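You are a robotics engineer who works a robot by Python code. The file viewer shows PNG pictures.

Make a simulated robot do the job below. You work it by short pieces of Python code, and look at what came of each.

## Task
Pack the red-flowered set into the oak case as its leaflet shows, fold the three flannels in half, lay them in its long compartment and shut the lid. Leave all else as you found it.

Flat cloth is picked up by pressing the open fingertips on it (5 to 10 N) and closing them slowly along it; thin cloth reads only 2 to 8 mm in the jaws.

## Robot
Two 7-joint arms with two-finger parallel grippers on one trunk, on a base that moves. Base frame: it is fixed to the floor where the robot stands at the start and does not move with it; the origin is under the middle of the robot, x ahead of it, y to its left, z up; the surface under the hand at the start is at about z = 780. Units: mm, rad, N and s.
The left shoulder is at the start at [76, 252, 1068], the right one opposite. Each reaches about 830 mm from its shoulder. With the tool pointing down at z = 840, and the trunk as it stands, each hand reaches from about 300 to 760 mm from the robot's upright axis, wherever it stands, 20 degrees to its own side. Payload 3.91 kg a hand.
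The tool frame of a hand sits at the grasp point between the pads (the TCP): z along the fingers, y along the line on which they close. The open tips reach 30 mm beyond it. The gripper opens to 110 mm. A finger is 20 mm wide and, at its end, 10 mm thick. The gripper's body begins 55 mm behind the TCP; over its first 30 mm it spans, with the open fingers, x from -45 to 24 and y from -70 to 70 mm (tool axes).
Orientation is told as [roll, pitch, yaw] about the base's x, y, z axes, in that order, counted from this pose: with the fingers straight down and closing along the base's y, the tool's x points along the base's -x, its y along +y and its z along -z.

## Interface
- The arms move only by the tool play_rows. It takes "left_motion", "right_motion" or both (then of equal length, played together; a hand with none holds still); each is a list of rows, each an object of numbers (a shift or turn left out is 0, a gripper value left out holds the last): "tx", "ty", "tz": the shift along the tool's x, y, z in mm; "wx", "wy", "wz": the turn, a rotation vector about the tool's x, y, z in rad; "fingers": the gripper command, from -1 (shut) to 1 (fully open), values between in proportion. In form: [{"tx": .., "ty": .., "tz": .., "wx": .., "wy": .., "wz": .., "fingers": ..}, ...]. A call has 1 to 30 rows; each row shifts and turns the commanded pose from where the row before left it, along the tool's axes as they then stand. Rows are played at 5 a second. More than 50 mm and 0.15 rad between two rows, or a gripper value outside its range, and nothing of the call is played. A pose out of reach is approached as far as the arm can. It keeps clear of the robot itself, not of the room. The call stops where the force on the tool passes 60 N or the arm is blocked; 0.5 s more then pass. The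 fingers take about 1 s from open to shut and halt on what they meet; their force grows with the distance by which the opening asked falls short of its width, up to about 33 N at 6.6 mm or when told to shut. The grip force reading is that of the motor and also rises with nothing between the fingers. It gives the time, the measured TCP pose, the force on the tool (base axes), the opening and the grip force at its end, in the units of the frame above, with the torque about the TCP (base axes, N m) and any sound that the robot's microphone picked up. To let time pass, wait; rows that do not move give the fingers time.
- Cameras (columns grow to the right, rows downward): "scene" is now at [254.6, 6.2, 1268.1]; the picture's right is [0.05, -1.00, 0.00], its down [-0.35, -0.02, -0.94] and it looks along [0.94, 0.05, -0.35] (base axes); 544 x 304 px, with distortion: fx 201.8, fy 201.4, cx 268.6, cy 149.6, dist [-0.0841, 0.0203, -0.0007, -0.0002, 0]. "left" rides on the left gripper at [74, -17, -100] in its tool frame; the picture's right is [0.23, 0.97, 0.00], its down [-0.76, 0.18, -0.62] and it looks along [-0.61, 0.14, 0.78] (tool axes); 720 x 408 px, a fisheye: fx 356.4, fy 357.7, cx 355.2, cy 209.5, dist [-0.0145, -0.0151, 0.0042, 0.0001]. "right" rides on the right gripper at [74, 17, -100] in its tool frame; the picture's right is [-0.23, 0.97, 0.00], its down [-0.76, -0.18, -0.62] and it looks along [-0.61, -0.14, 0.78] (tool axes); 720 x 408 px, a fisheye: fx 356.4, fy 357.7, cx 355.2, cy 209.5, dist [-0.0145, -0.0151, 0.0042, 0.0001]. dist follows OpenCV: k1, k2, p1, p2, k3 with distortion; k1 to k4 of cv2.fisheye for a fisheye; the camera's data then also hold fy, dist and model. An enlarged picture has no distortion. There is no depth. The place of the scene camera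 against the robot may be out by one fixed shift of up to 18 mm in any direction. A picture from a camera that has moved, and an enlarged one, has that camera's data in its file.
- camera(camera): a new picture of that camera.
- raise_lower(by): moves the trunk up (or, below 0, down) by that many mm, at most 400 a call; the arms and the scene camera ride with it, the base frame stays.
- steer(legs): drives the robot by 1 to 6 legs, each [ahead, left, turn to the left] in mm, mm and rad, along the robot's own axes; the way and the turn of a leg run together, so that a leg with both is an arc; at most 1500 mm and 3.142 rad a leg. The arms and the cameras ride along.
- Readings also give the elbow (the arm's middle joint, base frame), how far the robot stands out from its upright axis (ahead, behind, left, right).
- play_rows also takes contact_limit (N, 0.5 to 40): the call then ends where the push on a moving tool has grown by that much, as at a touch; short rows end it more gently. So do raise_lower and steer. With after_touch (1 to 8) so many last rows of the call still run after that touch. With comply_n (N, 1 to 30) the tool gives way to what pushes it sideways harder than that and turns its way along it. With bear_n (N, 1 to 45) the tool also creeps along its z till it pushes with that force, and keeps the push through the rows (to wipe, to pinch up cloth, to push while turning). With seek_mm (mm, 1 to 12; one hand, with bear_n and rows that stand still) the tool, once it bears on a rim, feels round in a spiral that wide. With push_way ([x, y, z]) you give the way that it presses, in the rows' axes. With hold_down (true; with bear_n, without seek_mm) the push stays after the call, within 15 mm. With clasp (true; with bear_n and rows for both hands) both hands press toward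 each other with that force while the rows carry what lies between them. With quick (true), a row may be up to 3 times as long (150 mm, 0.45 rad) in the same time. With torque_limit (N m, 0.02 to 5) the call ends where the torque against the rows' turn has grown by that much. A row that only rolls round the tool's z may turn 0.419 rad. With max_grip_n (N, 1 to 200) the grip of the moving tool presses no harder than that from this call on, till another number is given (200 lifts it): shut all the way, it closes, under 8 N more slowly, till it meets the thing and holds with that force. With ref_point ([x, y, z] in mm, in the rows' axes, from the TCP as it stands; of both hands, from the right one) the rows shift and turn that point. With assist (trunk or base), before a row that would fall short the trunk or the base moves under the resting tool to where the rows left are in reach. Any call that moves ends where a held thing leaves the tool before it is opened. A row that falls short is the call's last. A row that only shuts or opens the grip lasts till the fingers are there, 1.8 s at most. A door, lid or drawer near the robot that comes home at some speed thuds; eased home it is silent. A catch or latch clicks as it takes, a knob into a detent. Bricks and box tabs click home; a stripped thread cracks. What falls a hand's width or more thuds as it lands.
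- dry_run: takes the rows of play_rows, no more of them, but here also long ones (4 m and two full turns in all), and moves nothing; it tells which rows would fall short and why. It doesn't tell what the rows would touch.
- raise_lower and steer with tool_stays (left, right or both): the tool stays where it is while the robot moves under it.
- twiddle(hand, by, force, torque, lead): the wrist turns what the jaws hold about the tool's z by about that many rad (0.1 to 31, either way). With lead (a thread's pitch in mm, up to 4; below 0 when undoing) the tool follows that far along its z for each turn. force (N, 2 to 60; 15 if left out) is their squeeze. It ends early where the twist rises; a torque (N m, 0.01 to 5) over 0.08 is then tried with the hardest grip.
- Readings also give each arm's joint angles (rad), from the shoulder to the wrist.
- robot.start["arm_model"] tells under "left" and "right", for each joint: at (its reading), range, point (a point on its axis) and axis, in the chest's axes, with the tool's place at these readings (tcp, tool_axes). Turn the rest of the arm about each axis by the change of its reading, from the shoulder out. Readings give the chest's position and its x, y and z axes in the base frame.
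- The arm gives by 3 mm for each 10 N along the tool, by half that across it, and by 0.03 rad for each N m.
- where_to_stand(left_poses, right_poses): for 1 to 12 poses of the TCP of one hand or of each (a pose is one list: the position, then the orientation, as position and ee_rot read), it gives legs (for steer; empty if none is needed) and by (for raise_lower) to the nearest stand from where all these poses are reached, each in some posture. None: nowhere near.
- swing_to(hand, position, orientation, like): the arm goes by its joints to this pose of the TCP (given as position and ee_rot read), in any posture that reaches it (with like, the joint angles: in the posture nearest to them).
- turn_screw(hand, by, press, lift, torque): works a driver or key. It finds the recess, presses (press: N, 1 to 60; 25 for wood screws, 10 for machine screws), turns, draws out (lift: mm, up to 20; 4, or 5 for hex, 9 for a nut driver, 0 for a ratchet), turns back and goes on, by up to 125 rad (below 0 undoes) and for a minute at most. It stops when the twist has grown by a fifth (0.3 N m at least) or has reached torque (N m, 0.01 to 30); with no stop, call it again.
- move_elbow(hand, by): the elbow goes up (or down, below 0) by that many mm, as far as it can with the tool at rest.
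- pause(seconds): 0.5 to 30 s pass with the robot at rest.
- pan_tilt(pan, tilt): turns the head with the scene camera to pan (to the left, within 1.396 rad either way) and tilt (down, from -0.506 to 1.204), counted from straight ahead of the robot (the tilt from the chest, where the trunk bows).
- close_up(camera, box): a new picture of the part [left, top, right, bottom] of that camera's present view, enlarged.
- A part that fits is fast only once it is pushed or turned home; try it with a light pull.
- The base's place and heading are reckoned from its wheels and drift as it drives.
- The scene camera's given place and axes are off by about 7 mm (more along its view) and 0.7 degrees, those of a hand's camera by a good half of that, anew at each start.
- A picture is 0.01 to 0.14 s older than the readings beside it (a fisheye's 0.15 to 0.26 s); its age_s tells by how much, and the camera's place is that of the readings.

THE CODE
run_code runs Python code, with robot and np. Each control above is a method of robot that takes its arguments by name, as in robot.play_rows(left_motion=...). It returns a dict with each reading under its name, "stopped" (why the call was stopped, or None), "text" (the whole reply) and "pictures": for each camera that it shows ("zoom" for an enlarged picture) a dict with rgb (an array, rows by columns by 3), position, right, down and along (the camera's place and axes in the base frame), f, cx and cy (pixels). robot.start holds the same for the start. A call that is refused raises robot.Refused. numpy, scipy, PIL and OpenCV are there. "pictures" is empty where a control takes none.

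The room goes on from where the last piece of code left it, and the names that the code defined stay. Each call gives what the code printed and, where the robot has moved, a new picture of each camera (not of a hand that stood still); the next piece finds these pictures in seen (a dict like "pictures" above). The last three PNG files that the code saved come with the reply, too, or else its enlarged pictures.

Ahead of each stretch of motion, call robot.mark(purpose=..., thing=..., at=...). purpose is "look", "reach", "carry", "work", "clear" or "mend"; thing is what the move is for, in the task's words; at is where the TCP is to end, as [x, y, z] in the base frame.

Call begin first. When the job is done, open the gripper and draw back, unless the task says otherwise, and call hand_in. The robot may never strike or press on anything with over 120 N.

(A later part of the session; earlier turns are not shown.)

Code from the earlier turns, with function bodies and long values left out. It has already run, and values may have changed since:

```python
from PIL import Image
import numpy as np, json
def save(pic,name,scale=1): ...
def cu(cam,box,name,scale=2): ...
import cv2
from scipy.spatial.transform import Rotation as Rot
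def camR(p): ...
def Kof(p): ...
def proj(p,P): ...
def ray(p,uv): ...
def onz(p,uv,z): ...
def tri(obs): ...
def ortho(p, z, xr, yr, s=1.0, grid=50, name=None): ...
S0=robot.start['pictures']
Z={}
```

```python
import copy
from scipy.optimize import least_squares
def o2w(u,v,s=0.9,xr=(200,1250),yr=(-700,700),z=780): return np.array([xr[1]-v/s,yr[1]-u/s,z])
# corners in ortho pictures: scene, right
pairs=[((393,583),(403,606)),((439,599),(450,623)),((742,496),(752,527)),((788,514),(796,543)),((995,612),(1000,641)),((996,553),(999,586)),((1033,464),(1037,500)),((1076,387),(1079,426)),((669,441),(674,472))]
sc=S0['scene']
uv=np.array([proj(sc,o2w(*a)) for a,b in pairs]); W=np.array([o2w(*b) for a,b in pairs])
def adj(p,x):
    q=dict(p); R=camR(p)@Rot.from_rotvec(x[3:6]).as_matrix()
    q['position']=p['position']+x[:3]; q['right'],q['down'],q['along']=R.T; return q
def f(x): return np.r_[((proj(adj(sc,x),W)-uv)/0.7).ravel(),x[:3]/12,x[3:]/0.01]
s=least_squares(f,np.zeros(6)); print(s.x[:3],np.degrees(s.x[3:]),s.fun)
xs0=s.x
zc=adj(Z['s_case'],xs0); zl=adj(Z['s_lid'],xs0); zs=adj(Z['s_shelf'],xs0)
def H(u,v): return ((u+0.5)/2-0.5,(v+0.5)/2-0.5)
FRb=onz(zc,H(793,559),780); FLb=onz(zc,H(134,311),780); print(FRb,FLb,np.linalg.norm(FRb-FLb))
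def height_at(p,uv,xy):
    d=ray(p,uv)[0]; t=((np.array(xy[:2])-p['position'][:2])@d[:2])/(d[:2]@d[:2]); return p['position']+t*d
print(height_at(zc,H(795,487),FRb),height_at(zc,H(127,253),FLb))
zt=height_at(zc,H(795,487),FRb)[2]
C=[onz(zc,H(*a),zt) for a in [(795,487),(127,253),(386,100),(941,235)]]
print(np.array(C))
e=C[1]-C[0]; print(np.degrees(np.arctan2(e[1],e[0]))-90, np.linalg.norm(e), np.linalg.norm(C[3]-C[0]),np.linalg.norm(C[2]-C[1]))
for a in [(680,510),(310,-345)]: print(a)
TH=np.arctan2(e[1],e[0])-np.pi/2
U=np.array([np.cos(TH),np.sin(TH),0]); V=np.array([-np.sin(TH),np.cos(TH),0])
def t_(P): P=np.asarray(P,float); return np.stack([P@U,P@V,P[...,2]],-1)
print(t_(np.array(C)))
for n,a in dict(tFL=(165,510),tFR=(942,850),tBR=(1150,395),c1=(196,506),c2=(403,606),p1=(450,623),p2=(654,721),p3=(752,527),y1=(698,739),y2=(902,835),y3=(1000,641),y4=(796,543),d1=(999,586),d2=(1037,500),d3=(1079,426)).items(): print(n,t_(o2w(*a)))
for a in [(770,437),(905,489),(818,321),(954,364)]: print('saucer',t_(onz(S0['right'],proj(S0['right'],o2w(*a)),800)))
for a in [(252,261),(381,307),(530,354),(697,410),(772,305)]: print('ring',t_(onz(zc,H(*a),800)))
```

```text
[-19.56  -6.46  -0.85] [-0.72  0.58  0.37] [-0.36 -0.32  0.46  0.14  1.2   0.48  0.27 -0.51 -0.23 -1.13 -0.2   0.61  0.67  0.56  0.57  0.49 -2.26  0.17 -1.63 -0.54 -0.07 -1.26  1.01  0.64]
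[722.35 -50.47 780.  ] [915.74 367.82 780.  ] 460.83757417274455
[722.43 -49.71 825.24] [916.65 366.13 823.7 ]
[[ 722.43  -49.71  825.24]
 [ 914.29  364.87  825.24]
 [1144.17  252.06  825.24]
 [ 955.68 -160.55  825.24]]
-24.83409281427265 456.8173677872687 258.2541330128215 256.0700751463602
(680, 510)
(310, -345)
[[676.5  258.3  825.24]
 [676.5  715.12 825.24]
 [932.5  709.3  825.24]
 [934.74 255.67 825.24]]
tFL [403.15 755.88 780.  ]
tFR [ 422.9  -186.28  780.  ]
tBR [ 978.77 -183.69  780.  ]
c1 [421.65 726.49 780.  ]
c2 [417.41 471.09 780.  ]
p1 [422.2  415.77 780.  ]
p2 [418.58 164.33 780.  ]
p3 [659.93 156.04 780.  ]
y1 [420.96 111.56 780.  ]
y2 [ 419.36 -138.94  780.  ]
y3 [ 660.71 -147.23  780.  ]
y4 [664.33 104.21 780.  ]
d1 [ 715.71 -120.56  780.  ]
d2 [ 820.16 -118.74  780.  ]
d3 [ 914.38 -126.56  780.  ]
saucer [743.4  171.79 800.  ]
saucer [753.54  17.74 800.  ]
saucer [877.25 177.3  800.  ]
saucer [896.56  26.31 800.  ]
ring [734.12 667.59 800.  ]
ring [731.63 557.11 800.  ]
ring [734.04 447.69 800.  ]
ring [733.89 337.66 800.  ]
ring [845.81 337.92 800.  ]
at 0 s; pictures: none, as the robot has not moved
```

```python
Z['r_s2']=cu('right',[295,180,375,255],'a.png',1)
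Z['l_s2']=cu('left',[50,150,125,225],'b.png',1)
Z['s_s2']=cu('scene',[345,215,405,265],'c.png',2)
for k in ['r_s2','l_s2','s_s2']: print({a:(b if a!='rgb' else b.shape) for a,b in Z[k].items()})
```

```text
{'position': array([ 318.4, -174.5, 1282.2]), 'right': array([0.23, 0.97, 0.01]), 'down': array([ 0.76, -0.19,  0.62]), 'along': array([ 0.61, -0.14, -0.78]), 'f': 2685.9, 'cx': 515.3, 'cy': 298.7, 'age_s': 0.214, 'rgb': (720, 720, 3)}
{'position': array([ 257. ,  141.7, 1260.3]), 'right': array([-0.23,  0.97,  0.  ]), 'down': array([0.76, 0.18, 0.62]), 'along': array([ 0.61,  0.15, -0.78]), 'f': 1613.2, 'cx': 1950.9, 'cy': 500.8, 'age_s': 0.234, 'rgb': (720, 720, 3)}
{'position': array([ 254.6,    6.2, 1268.1]), 'right': array([ 0.05, -1.  ,  0.  ]), 'down': array([-0.35, -0.02, -0.94]), 'along': array([ 0.94,  0.05, -0.35]), 'f': 1102.9, 'cx': -337.9, 'cy': -365.9, 'age_s': 0.038, 'rgb': (307, 544, 3)}
at 0 s; pictures: a.png, b.png, c.png
```

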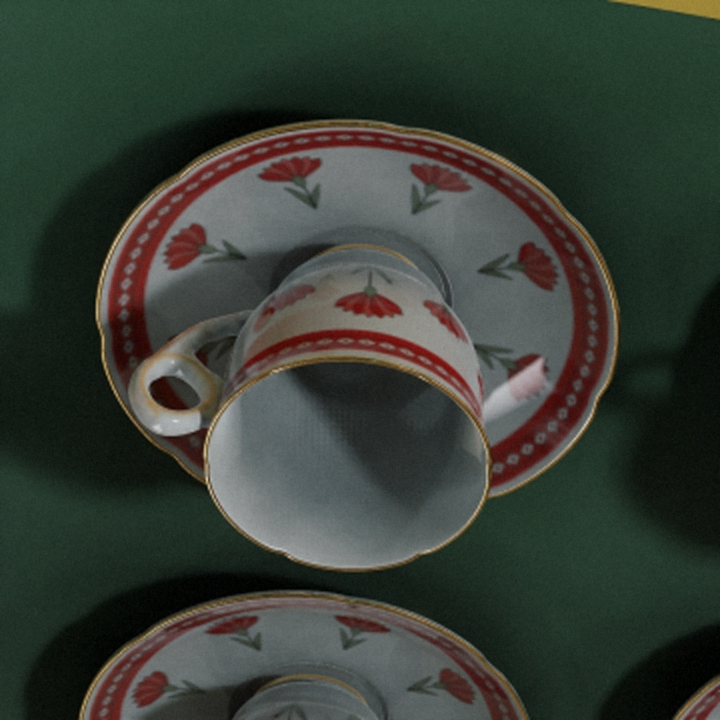

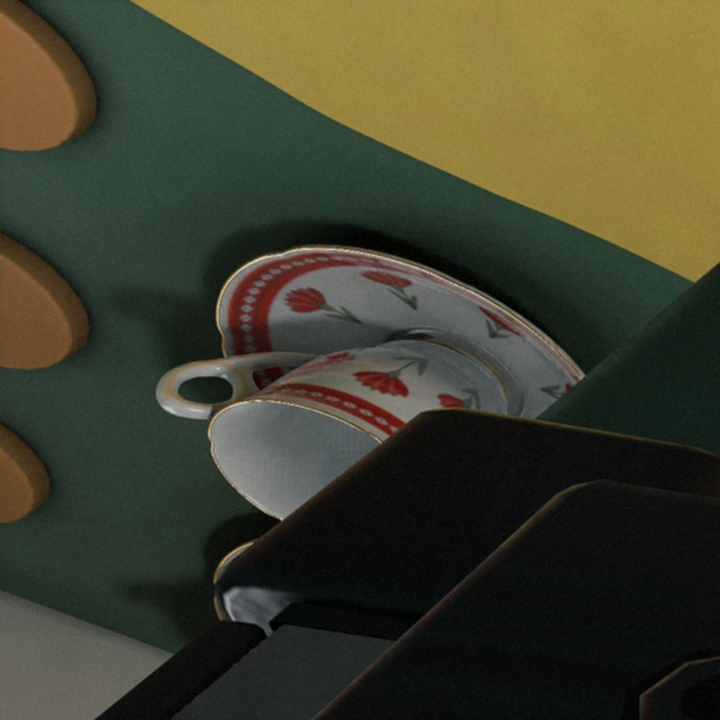

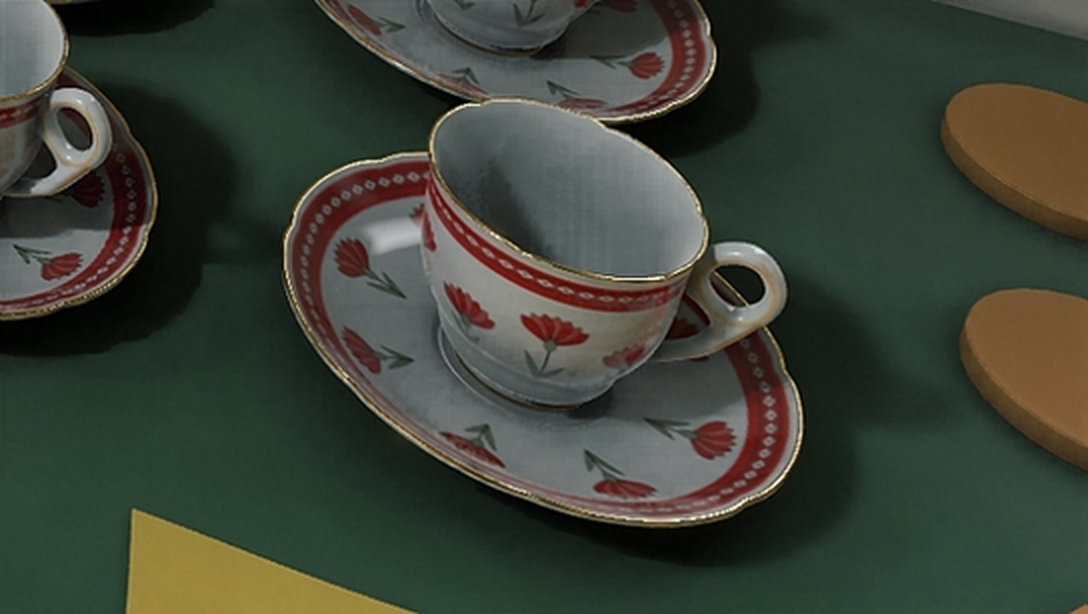

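```python
def circfit(views,z0,fixz=False):
    P=onz(views[0][0],views[0][1],z0); c=P.mean(0)
    def f(x):
        z=z0 if fixz else x[3]
        return np.concatenate([np.linalg.norm(onz(p,uv,z).reshape(-1,3)[:,:2]-x[:2],axis=1)-x[2] for p,uv in views])
    s=least_squares(f,[c[0],c[1],np.linalg.norm(P-c,axis=1).mean(),z0]); return s.x,np.round(np.std(s.fun),2)
ss=adj(Z['s_s2'],xs0)
sr=[(96,310),(125,222),(230,143),(350,120),(470,141),(585,228),(620,315),(606,385),(560,457),(495,498),(150,444),(110,385)]
sl=[(217,315),(240,267),(330,245),(430,270),(520,320),(580,375)]
s_s=[H(*a) for a in [(283,255),(320,177),(400,153),(305,330),(410,435),(530,500),(660,527),(770,495),(804,425),(780,345)]]
print(circfit([(Z['r_s2'],sr),(Z['l_s2'],sl),(ss,s_s)],800))
for z in (795,800,805): print(circfit([(Z['r_s2'],sr)],z,True),circfit([(ss,s_s)],z,True))
cr=[(203,465),(225,405),(340,356),(440,380),(492,465),(465,526),(350,572),(240,532)]
cl=[(208,437),(260,397),(330,411),(380,438),(225,478),(275,518)]
c_s=[H(*a) for a in [(428,150),(470,103),(560,106),(670,160),(708,232),(690,268),(620,281),(550,266),(470,218)]]
print(circfit([(Z['r_s2'],cr),(Z['l_s2'],cl),(ss,c_s)],840))
for z in (830,840,850): print(circfit([(Z['r_s2'],cr)],z,True),circfit([(ss,c_s)],z,True))
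```

```text
(array([ 693.46, -299.49,   60.76,  797.62]), np.float64(0.95))
(array([ 696.5 , -300.04,   61.1 ,  795.  ]), np.float64(0.29)) (array([ 694.47, -301.07,   61.32,  795.  ]), np.float64(0.37))
(array([ 692.62, -298.75,   60.48,  800.  ]), np.float64(0.29)) (array([ 689.61, -297.89,   60.67,  800.  ]), np.float64(0.37))
(array([ 688.74, -297.46,   59.85,  805.  ]), np.float64(0.29)) (array([ 684.75, -294.7 ,   60.02,  805.  ]), np.float64(0.36))
(array([ 694.86, -300.46,   32.  ,  841.32]), np.float64(0.84))
(array([ 705.81, -303.39,   32.62,  830.  ]), np.float64(0.34)) (array([ 705.95, -308.51,   32.78,  830.  ]), np.float64(0.46))
(array([ 697.24, -300.54,   31.9 ,  840.  ]), np.float64(0.33)) (array([ 695.18, -301.46,   32.03,  840.  ]), np.float64(0.45))
(array([ 688.68, -297.69,   31.18,  850.  ]), np.float64(0.32)) (array([ 684.41, -294.41,   31.28,  850.  ]), np.float64(0.44))
at 0 s; pictures: none, as the robot has not moved
```

```python
def w_(u,v,z): return U*u+V*v+np.array([0,0,z])
z=cu('right',[100,0,620,60],'a.png',1); Z['r_feet']=z
print(z['f'],z['cx'],z['cy'])
z=cu('left',[100,0,620,60],'b.png',1); Z['l_feet']=z
print(onz(Z['r_other'],H(1275,585),10),onz(Z['r_other'],H(1420,530),10))
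def P6(u,v,z,yaw,roll=0,pitch=0): return [*map(float,w_(u,v,z)),roll,pitch,float(TH+yaw)]
R_=[P6(897,26,850,1.57),P6(754,18,850,1.57),P6(914,-127,812,0.5),P6(846-37,338,830,0),P6(733,338,850,1.57),P6(733,448,850,1.57)]
L_=[P6(877,177,850,-1.57),P6(743,172,850,-1.57),P6(733,668,850,-1.57),P6(733,557,850,-1.57)]
for a,b in [(L_,R_),(None,R_),(L_,None)]:
    kw={}
    if a: kw['left_poses']=a
    if b: kw['right_poses']=b
    r=robot.where_to_stand(**kw); print(r['text'])
```

```text
325.0 348.5 578.6
[  85.39 -106.38   10.  ] [82.52 99.39 10.  ]
legs: [[450.0, 150.0, 0.0], [0.0, 0.0, -0.524]]
by: 0.0
legs: [[375.0, 75.0, 0.0]]
by: 0.0
legs: [[375.0, 0.0, 0.0], [0.0, 0.0, -0.524]]
by: 0.0
at 0 s; pictures: scene, a.png, b.png
```

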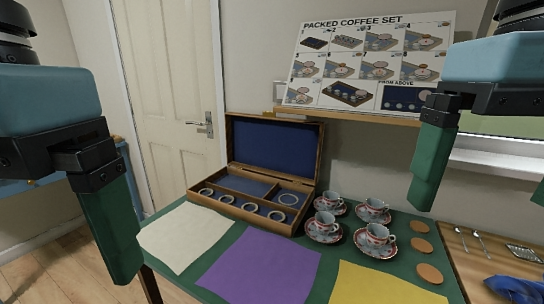

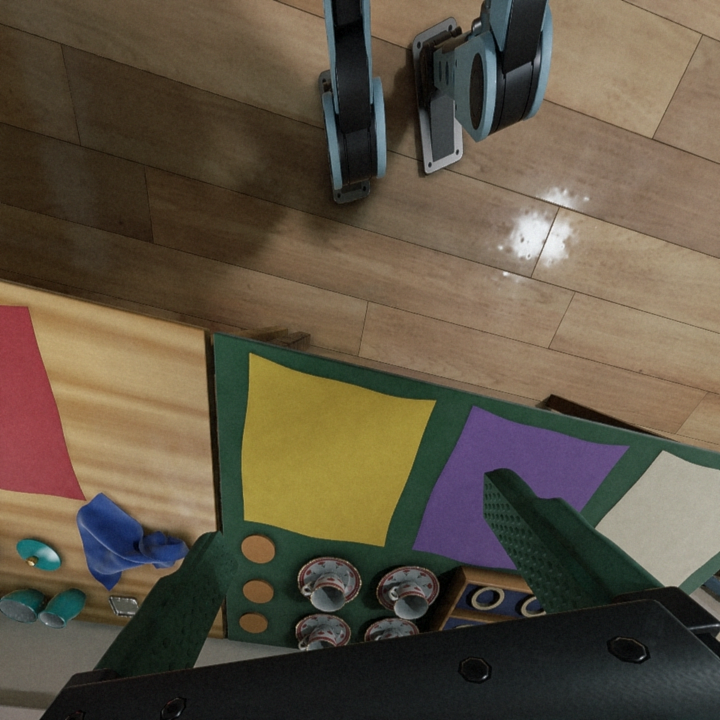

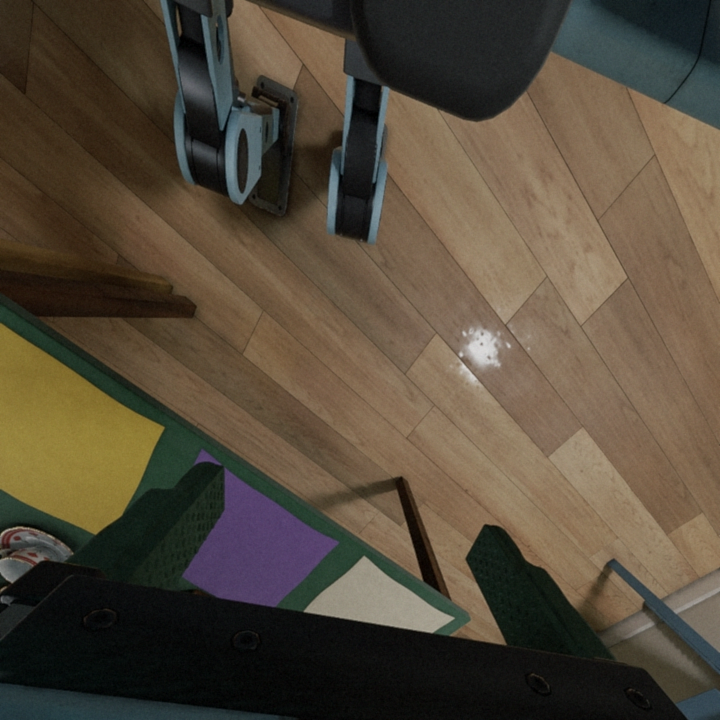

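```python
print('knees',tri([(Z['r_feet'],(355,178)),(Z['l_feet'],(205,195))]),tri([(Z['r_feet'],(490,140)),(Z['l_feet'],(357,240))]))
AM=robot.start['arm_model']
R0=np.diag([-1.,1,-1])
def rpy2R(r): return Rot.from_euler('xyz',r).as_matrix()@R0
def R2rpy(R): return Rot.from_matrix(R@R0.T).as_euler('xyz')
def fk(h,q):
    m=AM[h]; R=np.eye(3); t=np.zeros(3); pts=[]; axs=[]
    for i in range(7):
        p=R@np.array(m['point'][i])+t; a=R@np.array(m['axis'][i]); a/=np.linalg.norm(a); pts.append(p); axs.append(a)
        Q=Rot.from_rotvec(a*(q[i]-m['at'][i])).as_matrix(); R=Q@R; t=Q@(t-p)+p
    return R@np.array(m['tcp'])+t, R@np.array(m['tool_axes']).T, np.array(pts), np.array(axs)
st=dict(robot.start)
def chest(s): return np.array(s['chest position']),np.array(s['chest axes']).T
cp,cR=chest(st)
for h in ('left','right'):
    p,R,pts,_=fk(h,st[h+'_joint angles']); print(cR@p+cp,R2rpy(cR@R)); print(pts@cR.T+cp)
def ik(h,P,R,cp,cR,q0,iters=150,marg=0.05):
    Pc=cR.T@(P-cp); Rc=cR.T@R; q=np.array(q0,float); rg=np.array(AM[h]['range']); lo=rg[:,0]+marg; hi=rg[:,1]-marg
    for _ in range(iters):
        p,Rt,pts,axs=fk(h,q); e=np.r_[(Pc-p)/300,Rot.from_matrix(Rc@Rt.T).as_rotvec()]
        if np.linalg.norm(e)<1e-3: break
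        J=np.vstack([np.cross(axs,p-pts).T/300,axs.T])
        w=np.ones(7)
        for k in range(2):
            Jw=J*w; dq=w*(Jw.T@np.linalg.solve(Jw@Jw.T+0.002*np.eye(6),e))
            w=np.where(((q>=hi)&(dq>0))|((q<=lo)&(dq<0)),0,w)
        dq*=min(1,0.25/max(1e-9,np.abs(dq).max())); q=np.clip(q+dq,lo,hi)
    return q,np.linalg.norm(e[:3])*300,np.linalg.norm(e[3:]),pts@cR.T+cp
for ub,vb in [(280,220),(300,230)]:
    print('stand',ub,vb)
    c0=np.array([ub+62,vb,1078.8])
    for h,T in (('right',[(897,26,850,1.57),(897,26,850,-1.57),(754,18,850,1.57),(914,-127,812,0.),(914,-127,812,0.5),(809,338,830,0),(846,338,830,0.5),(733,338,850,1.57),(733,448,850,1.57),(733,557,850,1.57),(877,177,850,1.57)]),('left',[(877,177,850,-1.57),(743,172,850,-1.57),(733,668,850,-1.57),(733,557,850,-1.57),(733,668,850,1.57)])):
        for u,v,z,y in T:
            q,e,er,pts=ik(h,np.array([u,v,z],float),rpy2R([0,0,y]),c0,cR,AM[h]['at'])
            print(h,u,v,z,y,round(e,1),round(er,2),q,pts[3].round())
```

```text
knees (array([ 152.74, -116.84,  471.26]), array([6.5, 6.5])) (array([134.63, 132.23, 351.29]), array([0.9, 0.9]))
[ 329.86  160.11 1160.47] [0. 0. 0.]
[[  75.88  182.   1068.23]
 [  75.88  252.   1068.23]
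 [ 136.84  316.3  1114.16]
 [ 290.08  444.08 1238.11]
 [ 317.41  358.13 1287.43]
 [ 330.2   159.37 1350.4 ]
 [ 330.07  159.54 1295.44]]
[ 390.94 -190.46 1181.78] [ 0.01  0.   -0.  ]
[[  75.88 -182.   1068.23]
 [  75.88 -252.   1068.23]
 [ 131.75 -318.11 1117.99]
 [ 275.86 -449.98 1248.36]
 [ 326.07 -376.7  1300.07]
 [ 391.15 -191.59 1371.72]
 [ 391.08 -191.28 1316.8 ]]
stand 280 220
right 897 26 850 1.57 210.5 0.61 [ 2.77  0.3  -2.36  1.91 -1.7   0.47 -2.95] [ 611.  -47. 1288.]
right 897 26 850 -1.57 0.1 0.0 [ 2.32  0.48 -1.99  1.32 -1.32  1.3  -0.8 ] [ 663. -162. 1115.]
right 754 18 850 1.57 51.8 0.23 [ 2.76  0.45 -2.52  2.24 -1.71  0.79 -2.95] [ 620. -162. 1231.]
right 914 -127 812 0.0 0.1 0.0 [ 2.13  0.72 -1.8   1.17 -1.48  1.36 -2.7 ] [ 629. -229. 1063.]
right 914 -127 812 0.5 21.0 0.16 [ 2.26  0.78 -1.98  1.36 -1.5   1.26 -2.95] [ 609. -253. 1059.]
right 809 338 830 0 0.0 0.0 [ 2.2  -0.21 -1.87  1.05 -1.34  1.34 -1.92] [ 678.   66. 1084.]
right 846 338 830 0.5 0.2 0.0 [ 2.14 -0.28 -1.81  0.8  -1.39  1.41 -2.58] [ 671.   87. 1065.]
right 733 338 850 1.57 36.2 0.24 [ 2.01 -0.01 -1.51  1.54 -1.76  1.61 -2.95] [ 690.    3. 1098.]
right 733 448 850 1.57 50.7 0.3 [ 2.11 -0.3  -1.64  1.17 -1.66  1.47 -2.95] [ 663.  102. 1105.]
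right 733 557 850 1.57 120.8 0.38 [ 2.15 -0.35 -1.69  1.08 -1.58  1.31 -2.95] [ 659.  111. 1033.]
right 877 177 850 1.57 114.8 0.64 [ 2.72  0.29 -2.4   1.69 -1.51  0.88 -2.95] [ 651. -145. 1185.]
left 877 177 850 -1.57 0.0 0.0 [ 2.09 -0.06 -1.6   0.95  1.56 -1.52 -0.56] [ 689.  422. 1055.]
left 743 172 850 -1.57 0.0 0.0 [ 2.1   0.1  -1.63  1.61  1.54 -1.51 -0.06] [ 693.  476. 1059.]
left 733 668 850 -1.57 0.0 0.0 [ 2.    1.38 -1.51  1.89  1.53 -1.52 -1.06] [ 451.  793. 1058.]
left 733 557 850 -1.57 0.0 0.0 [ 1.99  1.19 -1.5   2.05  1.5  -1.55 -0.71] [ 509.  770. 1050.]
left 733 668 850 1.57 0.0 0.0 [ 2.3   1.37 -1.85  1.89  1.57 -1.45  2.09] [ 453.  793. 1076.]
stand 300 230
right 897 26 850 1.57 81.1 0.39 [ 2.81  0.16 -2.52  1.92 -1.58  0.48 -2.95] [ 666. -115. 1213.]
right 897 26 850 -1.57 0.1 0.0 [ 2.34  0.55 -2.    1.44 -1.34  1.29 -0.75] [ 673. -172. 1119.]
right 754 18 850 1.57 49.4 0.21 [ 2.77  0.5  -2.52  2.3  -1.72  0.82 -2.95] [ 634. -165. 1229.]
right 914 -127 812 0.0 0.0 0.0 [ 2.14  0.79 -1.81  1.28 -1.49  1.36 -2.66] [ 633. -239. 1065.]
right 914 -127 812 0.5 16.5 0.13 [ 2.24  0.84 -1.94  1.43 -1.53  1.28 -2.95] [ 617. -256. 1053.]
right 809 338 830 0 0.1 0.0 [ 2.23 -0.15 -1.88  1.2  -1.35  1.31 -1.83] [ 703.   57. 1092.]
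right 846 338 830 0.5 0.0 0.0 [ 2.16 -0.2  -1.81  0.99 -1.4   1.38 -2.47] [ 700.   71. 1073.]
right 733 338 850 1.57 25.8 0.17 [ 1.99 -0.   -1.5   1.61 -1.76  1.64 -2.95] [ 710.   11. 1095.]
right 733 448 850 1.57 41.5 0.25 [ 2.09 -0.29 -1.62  1.22 -1.67  1.51 -2.95] [ 684.  109. 1103.]
right 733 557 850 1.57 111.4 0.34 [ 2.14 -0.35 -1.67  1.11 -1.58  1.33 -2.95] [ 678.  121. 1028.]
right 877 177 850 1.57 34.5 0.43 [ 2.4   0.34 -2.04  1.8  -1.74  1.12 -2.95] [ 681.  -78. 1201.]
left 877 177 850 -1.57 0.1 0.0 [ 2.09 -0.05 -1.61  1.05  1.56 -1.52 -0.47] [ 710.  436. 1055.]
left 743 172 850 -1.57 0.0 0.0 [ 2.11  0.08 -1.63  1.65  1.55 -1.51  0.  ] [ 713.  479. 1060.]
left 733 668 850 -1.57 0.0 0.0 [ 1.99  1.42 -1.51  1.98  1.52 -1.51 -1.01] [ 458.  807. 1059.]
left 733 557 850 -1.57 0.0 0.0 [ 1.99  1.21 -1.5   2.13  1.5  -1.55 -0.65] [ 523.  783. 1050.]
left 733 668 850 1.57 0.0 0.0 [ 2.31  1.41 -1.86  1.98  1.55 -1.46  2.14] [ 459.  806. 1075.]
at 0 s; pictures: none, as the robot has not moved
```

```python
def arc_leg(cur,goal):
    x,y,h=cur; gx,gy,gh=goal; d=np.array([[np.cos(h),np.sin(h)],[-np.sin(h),np.cos(h)]])@np.array([gx-x,gy-y]); t=gh-h
    if abs(t)<1e-4: return [float(d[0]),float(d[1]),0.]
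    M=np.array([[np.sin(t),-(1-np.cos(t))],[1-np.cos(t),np.sin(t)]])/t
    a=np.linalg.solve(M,d); return [float(a[0]),float(a[1]),float(t)]
def upd(r):
    for k,v in r.items():
        if k not in ('pictures','text'): st[k]=v
    return r
g=w_(290,230,0); leg=arc_leg(st['robot x, y, heading'],(g[0],g[1],TH)); print(leg)
robot.mark(purpose='reach',thing='red-flowered cups',at=[float(a) for a in w_(743,172,900)])
r=upd(robot.steer(legs=[leg])); print(r['text'])
r=upd(robot.pan_tilt(pan=0.0,tilt=0.85)); print(r['text'])
```

```text
[337.84853553450995, 165.91536429047252, -0.4314366863549224]
clock: 2.8
left_position: [745.6, 97.8, 1160.4]
left_ee_rot: [0.002, 0.0, -0.421]
left_wrist_force: [0.1, 0.1, 0.1]
left_wrist_torque: [-0.02, 0.01, 0.0]
left_gripper_width: 110.0
left_gripper_force: 0.1
left_joint angles: [2.773, 0.7, -1.342, 2.023, 2.332, -1.88, 1.511]
left_elbow: [826.0, 373.0, 1237.9]
right_position: [656.2, -247.1, 1181.5]
right_ee_rot: [0.006, 0.002, -0.429]
right_wrist_force: [0.2, 0.4, -0.4]
right_wrist_torque: [-0.05, 0.02, 0.0]
right_gripper_width: 110.0
right_gripper_force: 0.0
right_joint angles: [2.855, 0.726, -1.52, 1.815, -0.876, 1.916, -1.904]
right_elbow: [443.9, -436.1, 1247.9]
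trunk travel left (down, up): [-331.0, 183.0]
robot x, y, heading: [377.2, 88.4, -0.43]
stands out: [440.0, 310.0, 510.0, 520.0]
chest position: [432.6, 64.0, 1078.6]
chest axes: [[0.7732, -0.3502, -0.5287], [0.4125, 0.9109, -0.0002], [0.4817, -0.218, 0.8488]]
head pan, tilt: [0.054, 0.356]
clock: 3.9
left_position: [745.4, 97.8, 1160.6]
left_ee_rot: [0.002, 0.0, -0.421]
left_wrist_force: [0.1, -0.1, 0.2]
left_wrist_torque: [0.0, 0.01, 0.0]
left_gripper_width: 110.0
left_gripper_force: 0.0
left_joint angles: [2.773, 0.7, -1.342, 2.023, 2.334, -1.881, 1.511]
left_elbow: [826.0, 373.0, 1237.9]
right_position: [655.9, -247.1, 1181.7]
right_ee_rot: [0.006, 0.002, -0.429]
right_wrist_force: [0.3, 0.1, 0.0]
right_wrist_torque: [-0.01, 0.04, -0.01]
right_gripper_width: 110.0
right_gripper_force: 0.1
right_joint angles: [2.855, 0.724, -1.52, 1.815, -0.876, 1.916, -1.904]
right_elbow: [443.9, -436.1, 1247.9]
trunk travel left (down, up): [-331.0, 183.0]
robot x, y, heading: [377.5, 88.4, -0.43]
stands out: [440.0, 310.0, 510.0, 520.0]
chest position: [432.4, 64.1, 1078.6]
chest axes: [[0.7734, -0.3504, -0.5283], [0.4127, 0.9109, 0.0], [0.4812, -0.218, 0.849]]
head pan, tilt: [0.035, 0.531]
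cut short: leg 1
at 4 s; pictures: scene, right, left
```

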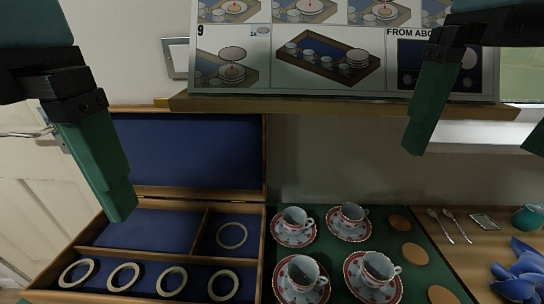

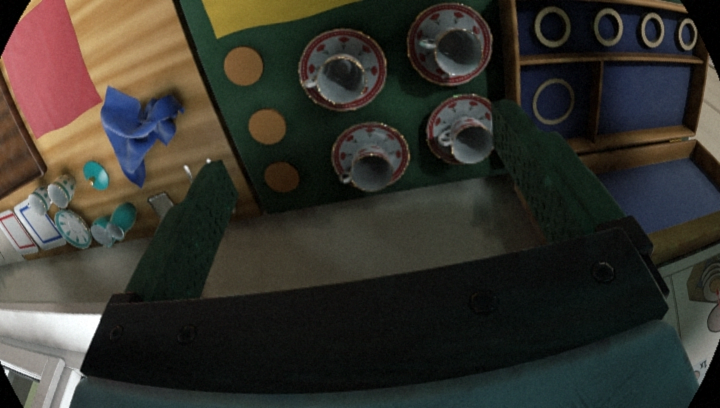

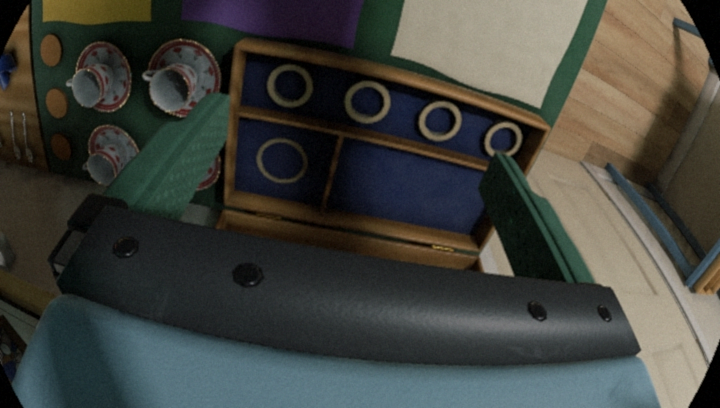

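```python
print({k:v for k,v in r.items() if k in('stopped','cut short','head pan, tilt')}, [k for k in r.keys()])
r=robot.camera(camera='scene'); print(r['text']); print({k:v for k,v in r['pictures']['scene'].items() if k!='rgb'})
print(t_(np.array([377.5,88.4,0])))
def orthoT(p,z,ur,vr,s=1.0,grid=50,name=None):
    q=dict(p); M=np.stack([U,V,[0,0,1]])
    for k in ('position','right','down','along'): q[k]=M@p[k]
    return ortho(q,z,ur,vr,s,grid,name)
S1=dict(seen)
orthoT(S1['right'],780,(600,1100),(-200,800),1.3,50,'a.png')
orthoT(S1['left'],780,(600,1100),(-200,800),1.3,50,'b.png');
```

```text
{'stopped': None, 'head pan, tilt': [0.035, 0.531], 'cut short': 'leg 1'} ['stopped', 'text', 'clock', 'left_position', 'left_ee_rot', 'left_wrist_force', 'left_wrist_torque', 'left_gripper_width', 'left_gripper_force', 'left_joint angles', 'left_elbow', 'right_position', 'right_ee_rot', 'right_wrist_force', 'right_wrist_torque', 'right_gripper_width', 'right_gripper_force', 'right_joint angles', 'right_elbow', 'trunk travel left (down, up)', 'robot x, y, heading', 'stands out', 'chest position', 'chest axes', 'head pan, tilt', 'cut short', 'pictures']
taken
{'position': array([ 607.8,  -11.1, 1247.8]), 'right': array([-0.38, -0.92,  0.  ]), 'down': array([-0.47,  0.19, -0.86]), 'along': array([ 0.8 , -0.33, -0.51]), 'f': 201.8, 'cx': 268.6, 'cy': 149.6, 'fy': 201.4, 'dist': array([-0.08,  0.02, -0.  , -0.  ,  0.  ]), 'model': 'radial', 'age_s': 0.039}
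[305.46 238.77   0.  ]
at 4 s; pictures: a.png, b.png
```

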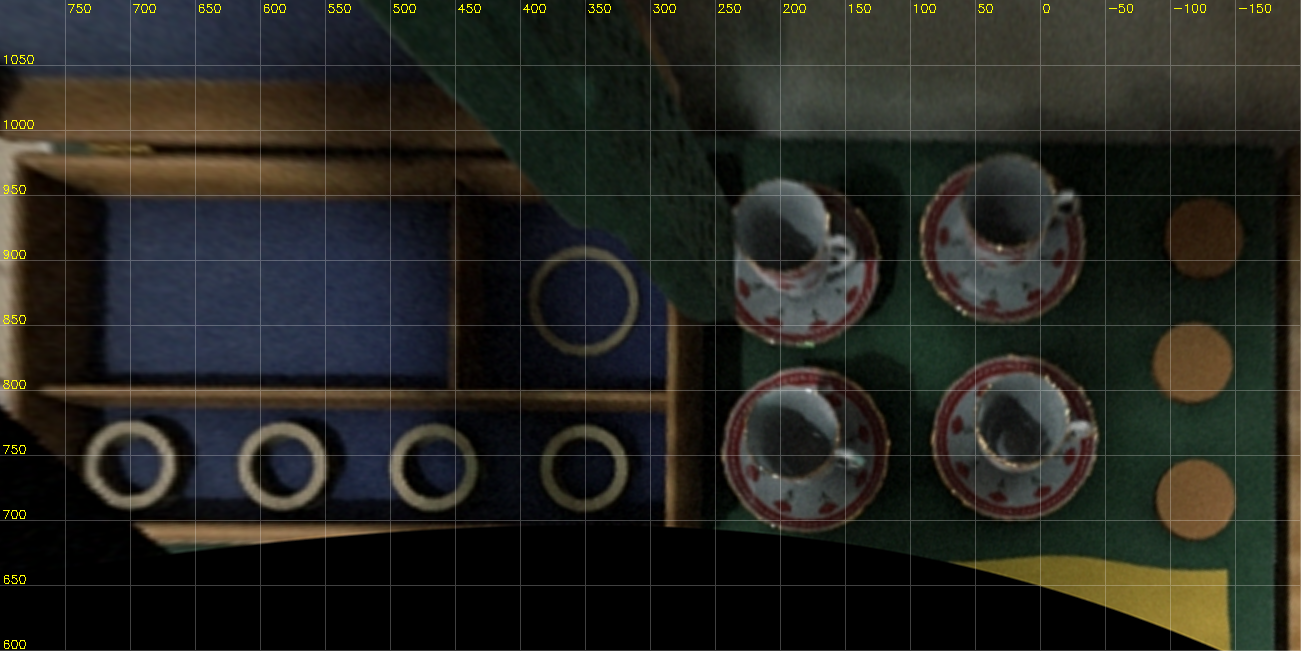

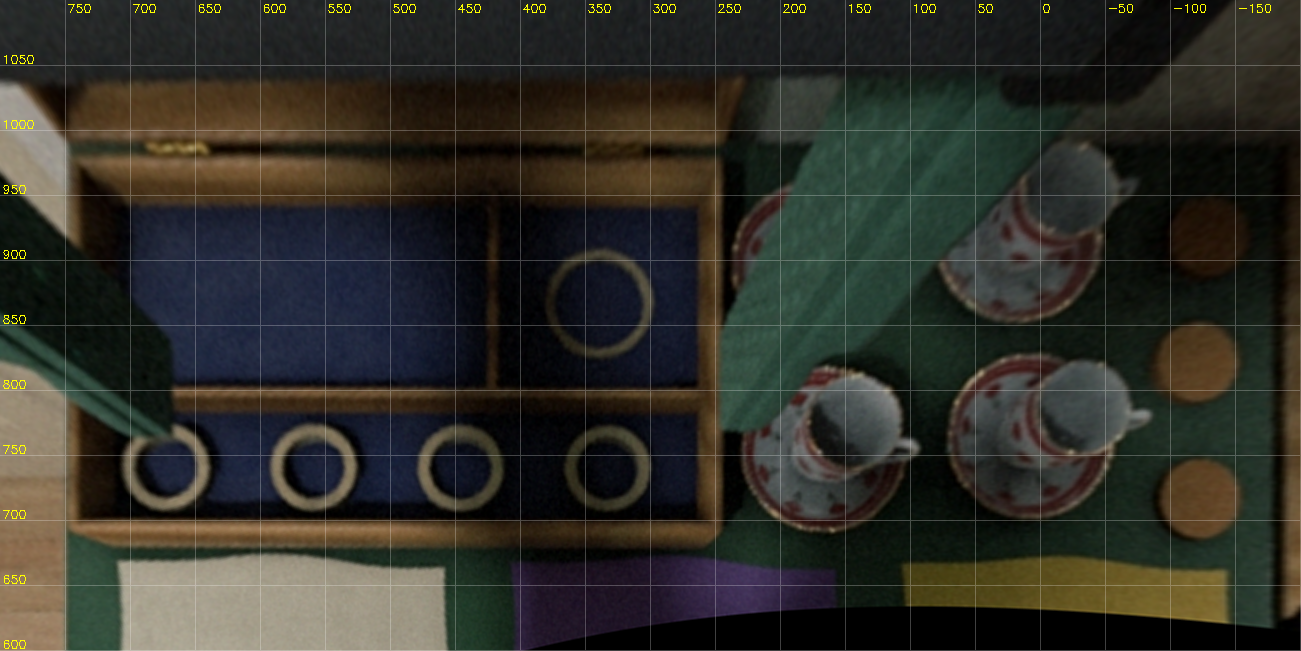

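```python
MT=np.stack([U,V,[0,0,1]])
def toT(p):
    q=dict(p)
    for k in ('position','right','down','along'): q[k]=MT@p[k]
    return q
def box_for(p,pts,pad=8):
    uv=proj(p,np.array(pts,float)); h,w=p['rgb'].shape[:2]
    b=[max(0,uv[:,0].min()-pad),max(0,uv[:,1].min()-pad),min(w,uv[:,0].max()+pad),min(h,uv[:,1].max()+pad)]
    return [int(round(x)) for x in b]
def zoomT(cam,c,rad,pad=4):
    p=toT(robot.camera(camera=cam)['pictures'][cam]); c=np.array(c,float)
    pts=[c+[a*rad,b*rad,0] for a in(-1,1) for b in(-1,1)]
    return toT(robot.close_up(camera=cam,box=box_for(p,pts,pad))['pictures']['zoom'])
Z['R_case']=zoomT('right',(800,360,810),130); Z['L_case']=zoomT('left',(800,360,810),130)
Z['R_case2']=zoomT('right',(800,600,810),130); Z['L_case2']=zoomT('left',(800,600,810),130)
save(Z['R_case'],'a.png',1.5); save(Z['L_case'],'b.png',1.5); save(Z['L_case2'],'c.png',1.5)
```

```text
at 4 s; pictures: a.png, b.png, c.png
```

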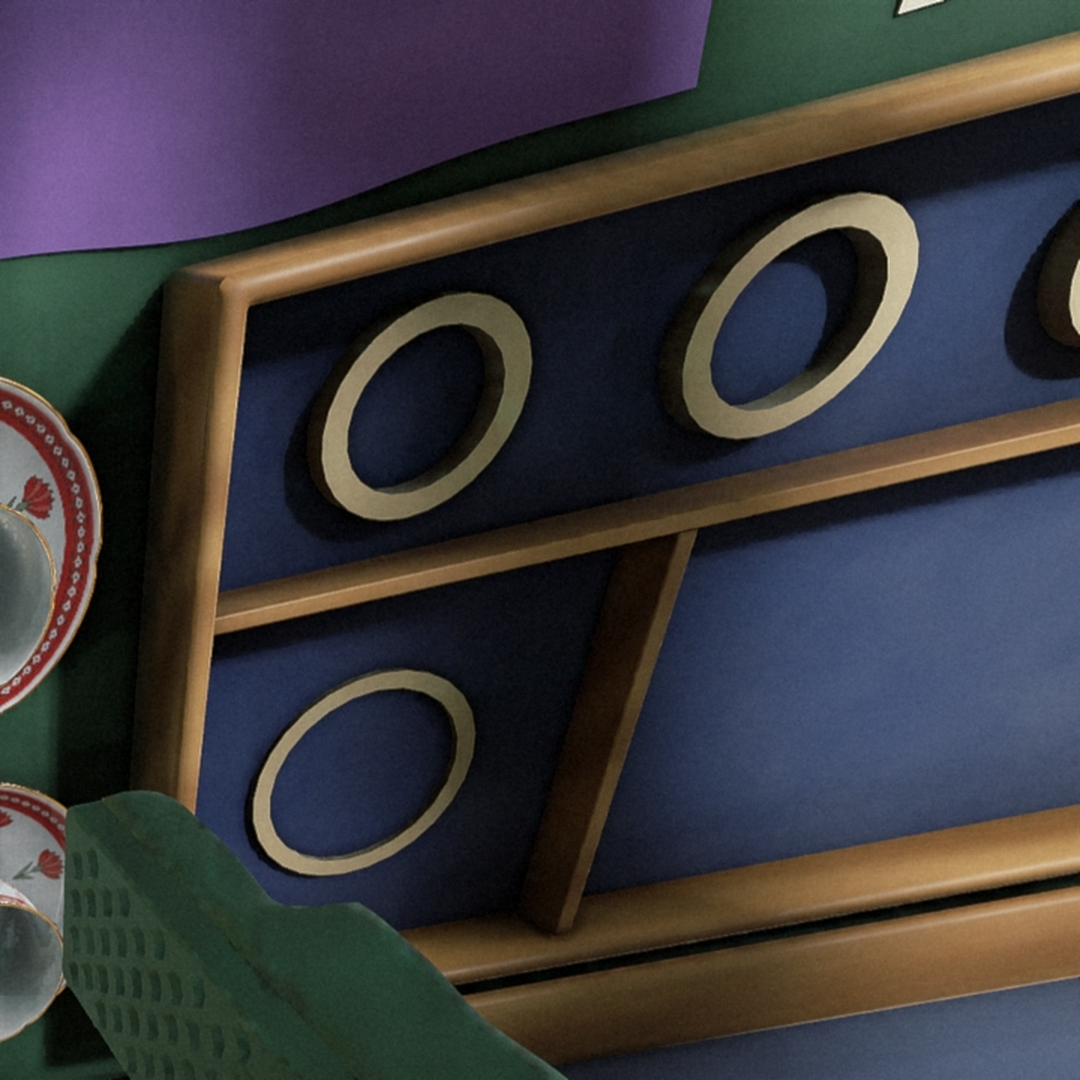

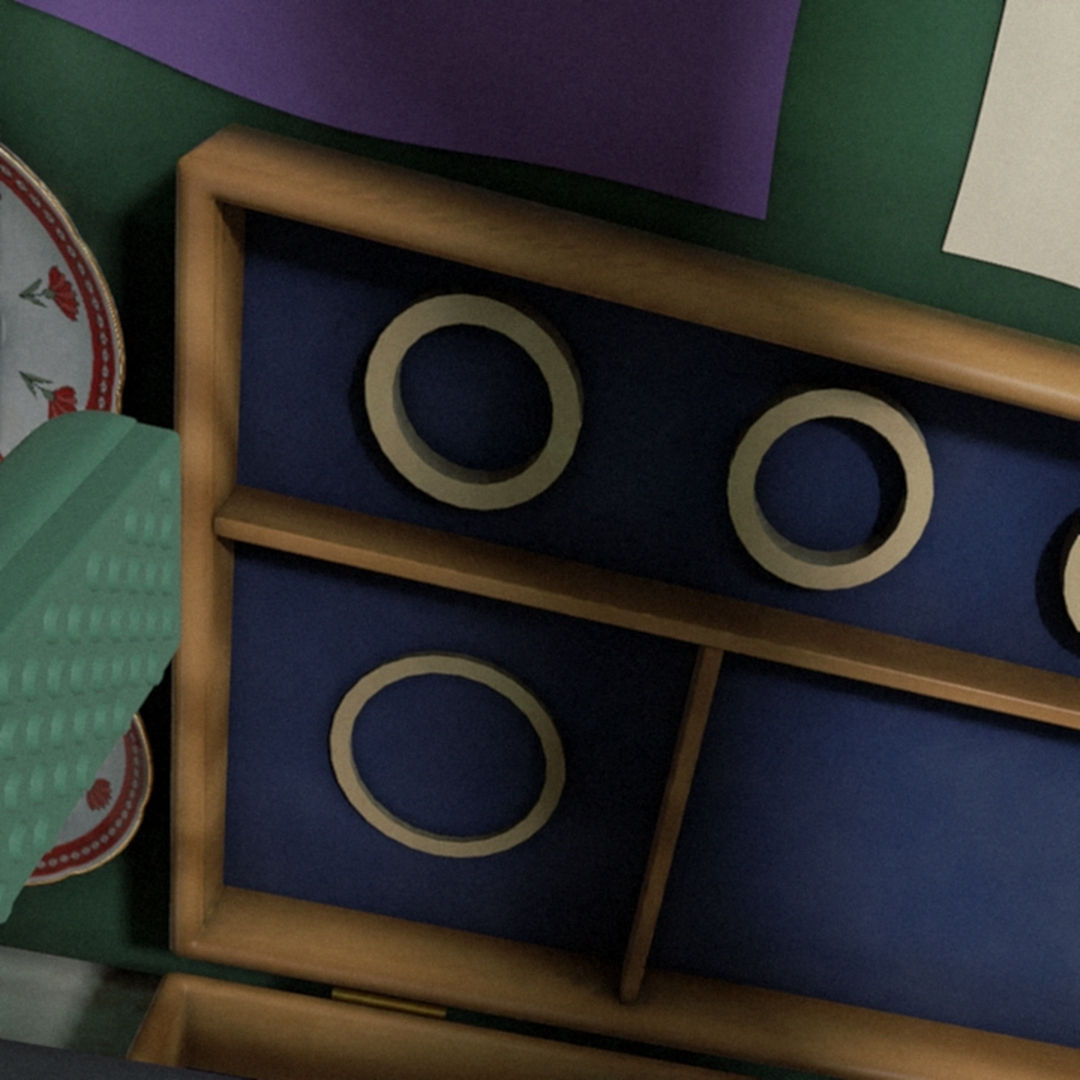

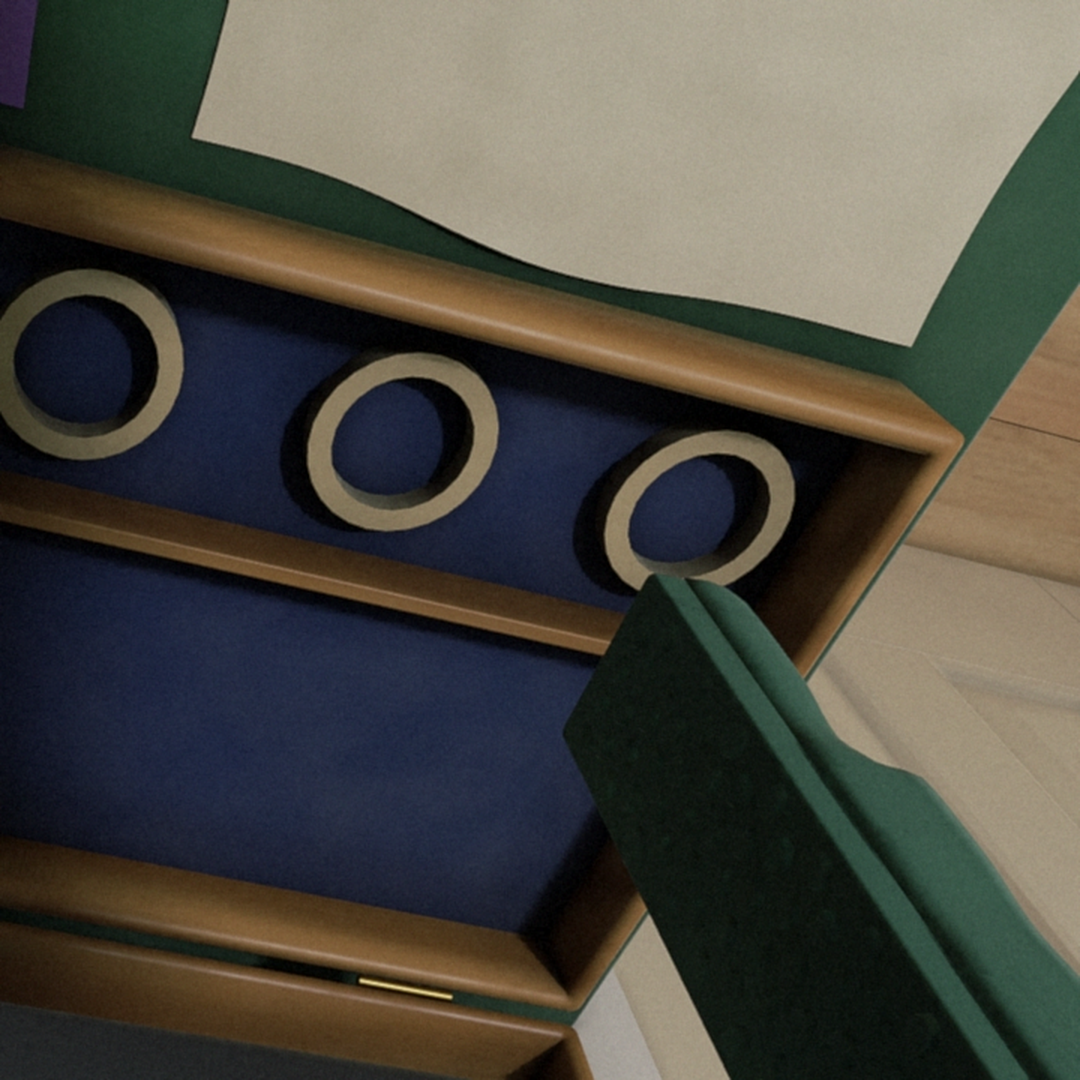

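```python
def G(u,v,s=1.5): return ((u+0.5)/s-0.5,(v+0.5)/s-0.5)
a,b=Z['R_case'],Z['L_case']
for n,x,y in [('purple corner',(697,87),(766,219)),('cream corner',(896,14),(943,251)),('inner FR top',(247,305),(217,198)),('div junction L',(697,531),(724,651)),('div back end',(562,934),(628,1001)),('div right end top rear',(216,634),(215,535)),('floor corner',(612,553),(700,660)),('floor back',(521,912),(648,965))]:
    print(n,tri([(a,G(*x)),(b,G(*y))]))
def tanfit(p,c,z,rin,rout,pol):
    # edge points along radial lines of a horizontal circle; pol=+1 brighter outside
    g=np.asarray(p['rgb'],np.float32); g=cv2.GaussianBlur(g[...,0]*0.6+g[...,1]*0.4,(0,0),1.0)
    an=np.linspace(0,2*np.pi,72,endpoint=False); rs=np.arange(rin,rout,0.1)
    P=np.stack([c[0]+np.outer(np.cos(an),rs),c[1]+np.outer(np.sin(an),rs),np.full((72,len(rs)),z)],-1)
    uv=proj(p,P).astype('float32'); I=cv2.remap(g,uv[...,0],uv[...,1],cv2.INTER_LINEAR)
    d=pol*np.gradient(cv2.GaussianBlur(I,(5,1),1.5),axis=1); k=d.argmax(1); s=d.max(1)
    ok=s>0.25*np.median(s)
    return uv[np.arange(72),k][ok]
def rfit(views,c,z,r,fixz=False,fs=0.4):
    def f(x):
        zz=z if fixz else x[3]
        return np.concatenate([np.linalg.norm(onz(p,uv,zz).reshape(-1,3)[:,:2]-x[:2],axis=1)-x[2] for p,uv in views])
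    s=least_squares(f,[c[0],c[1],r,z],loss='cauchy',f_scale=fs); return s.x,np.round(np.median(np.abs(s.fun)),2)
RING={}
for n,c,pa,pb,z,r0 in [('r4',(736,337),a,b,803,31),('r3',(736,447),a,b,803,31),('r2',(736,557),Z['R_case2'],Z['L_case2'],803,31),('r1',(736,667),Z['R_case2'],Z['L_case2'],803,31),('rs',(860,340),a,b,797,40)]:
    x=np.array([*c,r0,z])
    for it in range(2):
        vs=[(p,tanfit(p,x[:2],x[3],x[2]-(5 if it==0 else 2),x[2]+(5 if it==0 else 2),-1)) for p in (pa,pb)]
        x,e=rfit(vs,x[:2],x[3],x[2])
    vi=[(p,tanfit(p,x[:2],x[3],x[2]-12,x[2]-3,1)) for p in (pa,pb)]
    print(n,x,e,rfit(vi,x[:2],x[3],x[2]-8,True)); RING[n]=x
Z['R_cupsF']=zoomT('right',(750,95,815),140); Z['R_cupsB']=zoomT('right',(890,95,815),140); Z['L_cups']=zoomT('left',(810,95,815),140)
save(Z['R_cupsF'],'a.png',1.5); save(Z['R_cupsB'],'b.png',1.5)
Z['s_shelf2']=toT(cu('scene',[90,60,290,170],'c.png'))
```

```text
purple corner (array([667.91, 408.42, 789.59]), array([1.9, 1.9]))
cream corner (array([663.74, 458.84, 790.37]), array([1.7, 1.7]))
inner FR top (array([688.34, 268.7 , 824.74]), array([1.5, 1.5]))
div junction L (array([785.57, 423.52, 820.34]), array([2.7, 2.7]))
div back end (array([935.1 , 420.57, 817.53]), array([3.2, 3.2]))
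div right end top rear (array([782.67, 269.54, 822.57]), array([2.1, 2.1]))
floor corner (array([799.19, 417.94, 794.99]), array([1.1, 1.1]))
floor back (array([944.09, 427.7 , 782.11]), array([2.8, 2.8]))
r4 [735.12 337.71  31.39 805.14] 0.16 (array([735.09, 337.72,  23.47, 805.14]), np.float64(0.29))
r3 [734.84 443.86  31.18 809.99] 0.22 (array([734.84, 443.82,  23.35, 809.99]), np.float64(0.28))
r2 [734.14 547.29  31.12 815.46] 0.31 (array([734.25, 547.43,  23.03, 815.46]), np.float64(0.45))
r1 [734.73 654.81  31.11 816.65] 0.4 (array([734.86, 654.79,  23.14, 816.65]), np.float64(0.33))
rs [857.21 342.01  39.86 796.95] 0.2 (array([861.3 , 342.74,  33.48, 796.95]), np.float64(1.04))
at 4 s; pictures: a.png, b.png, c.png
```

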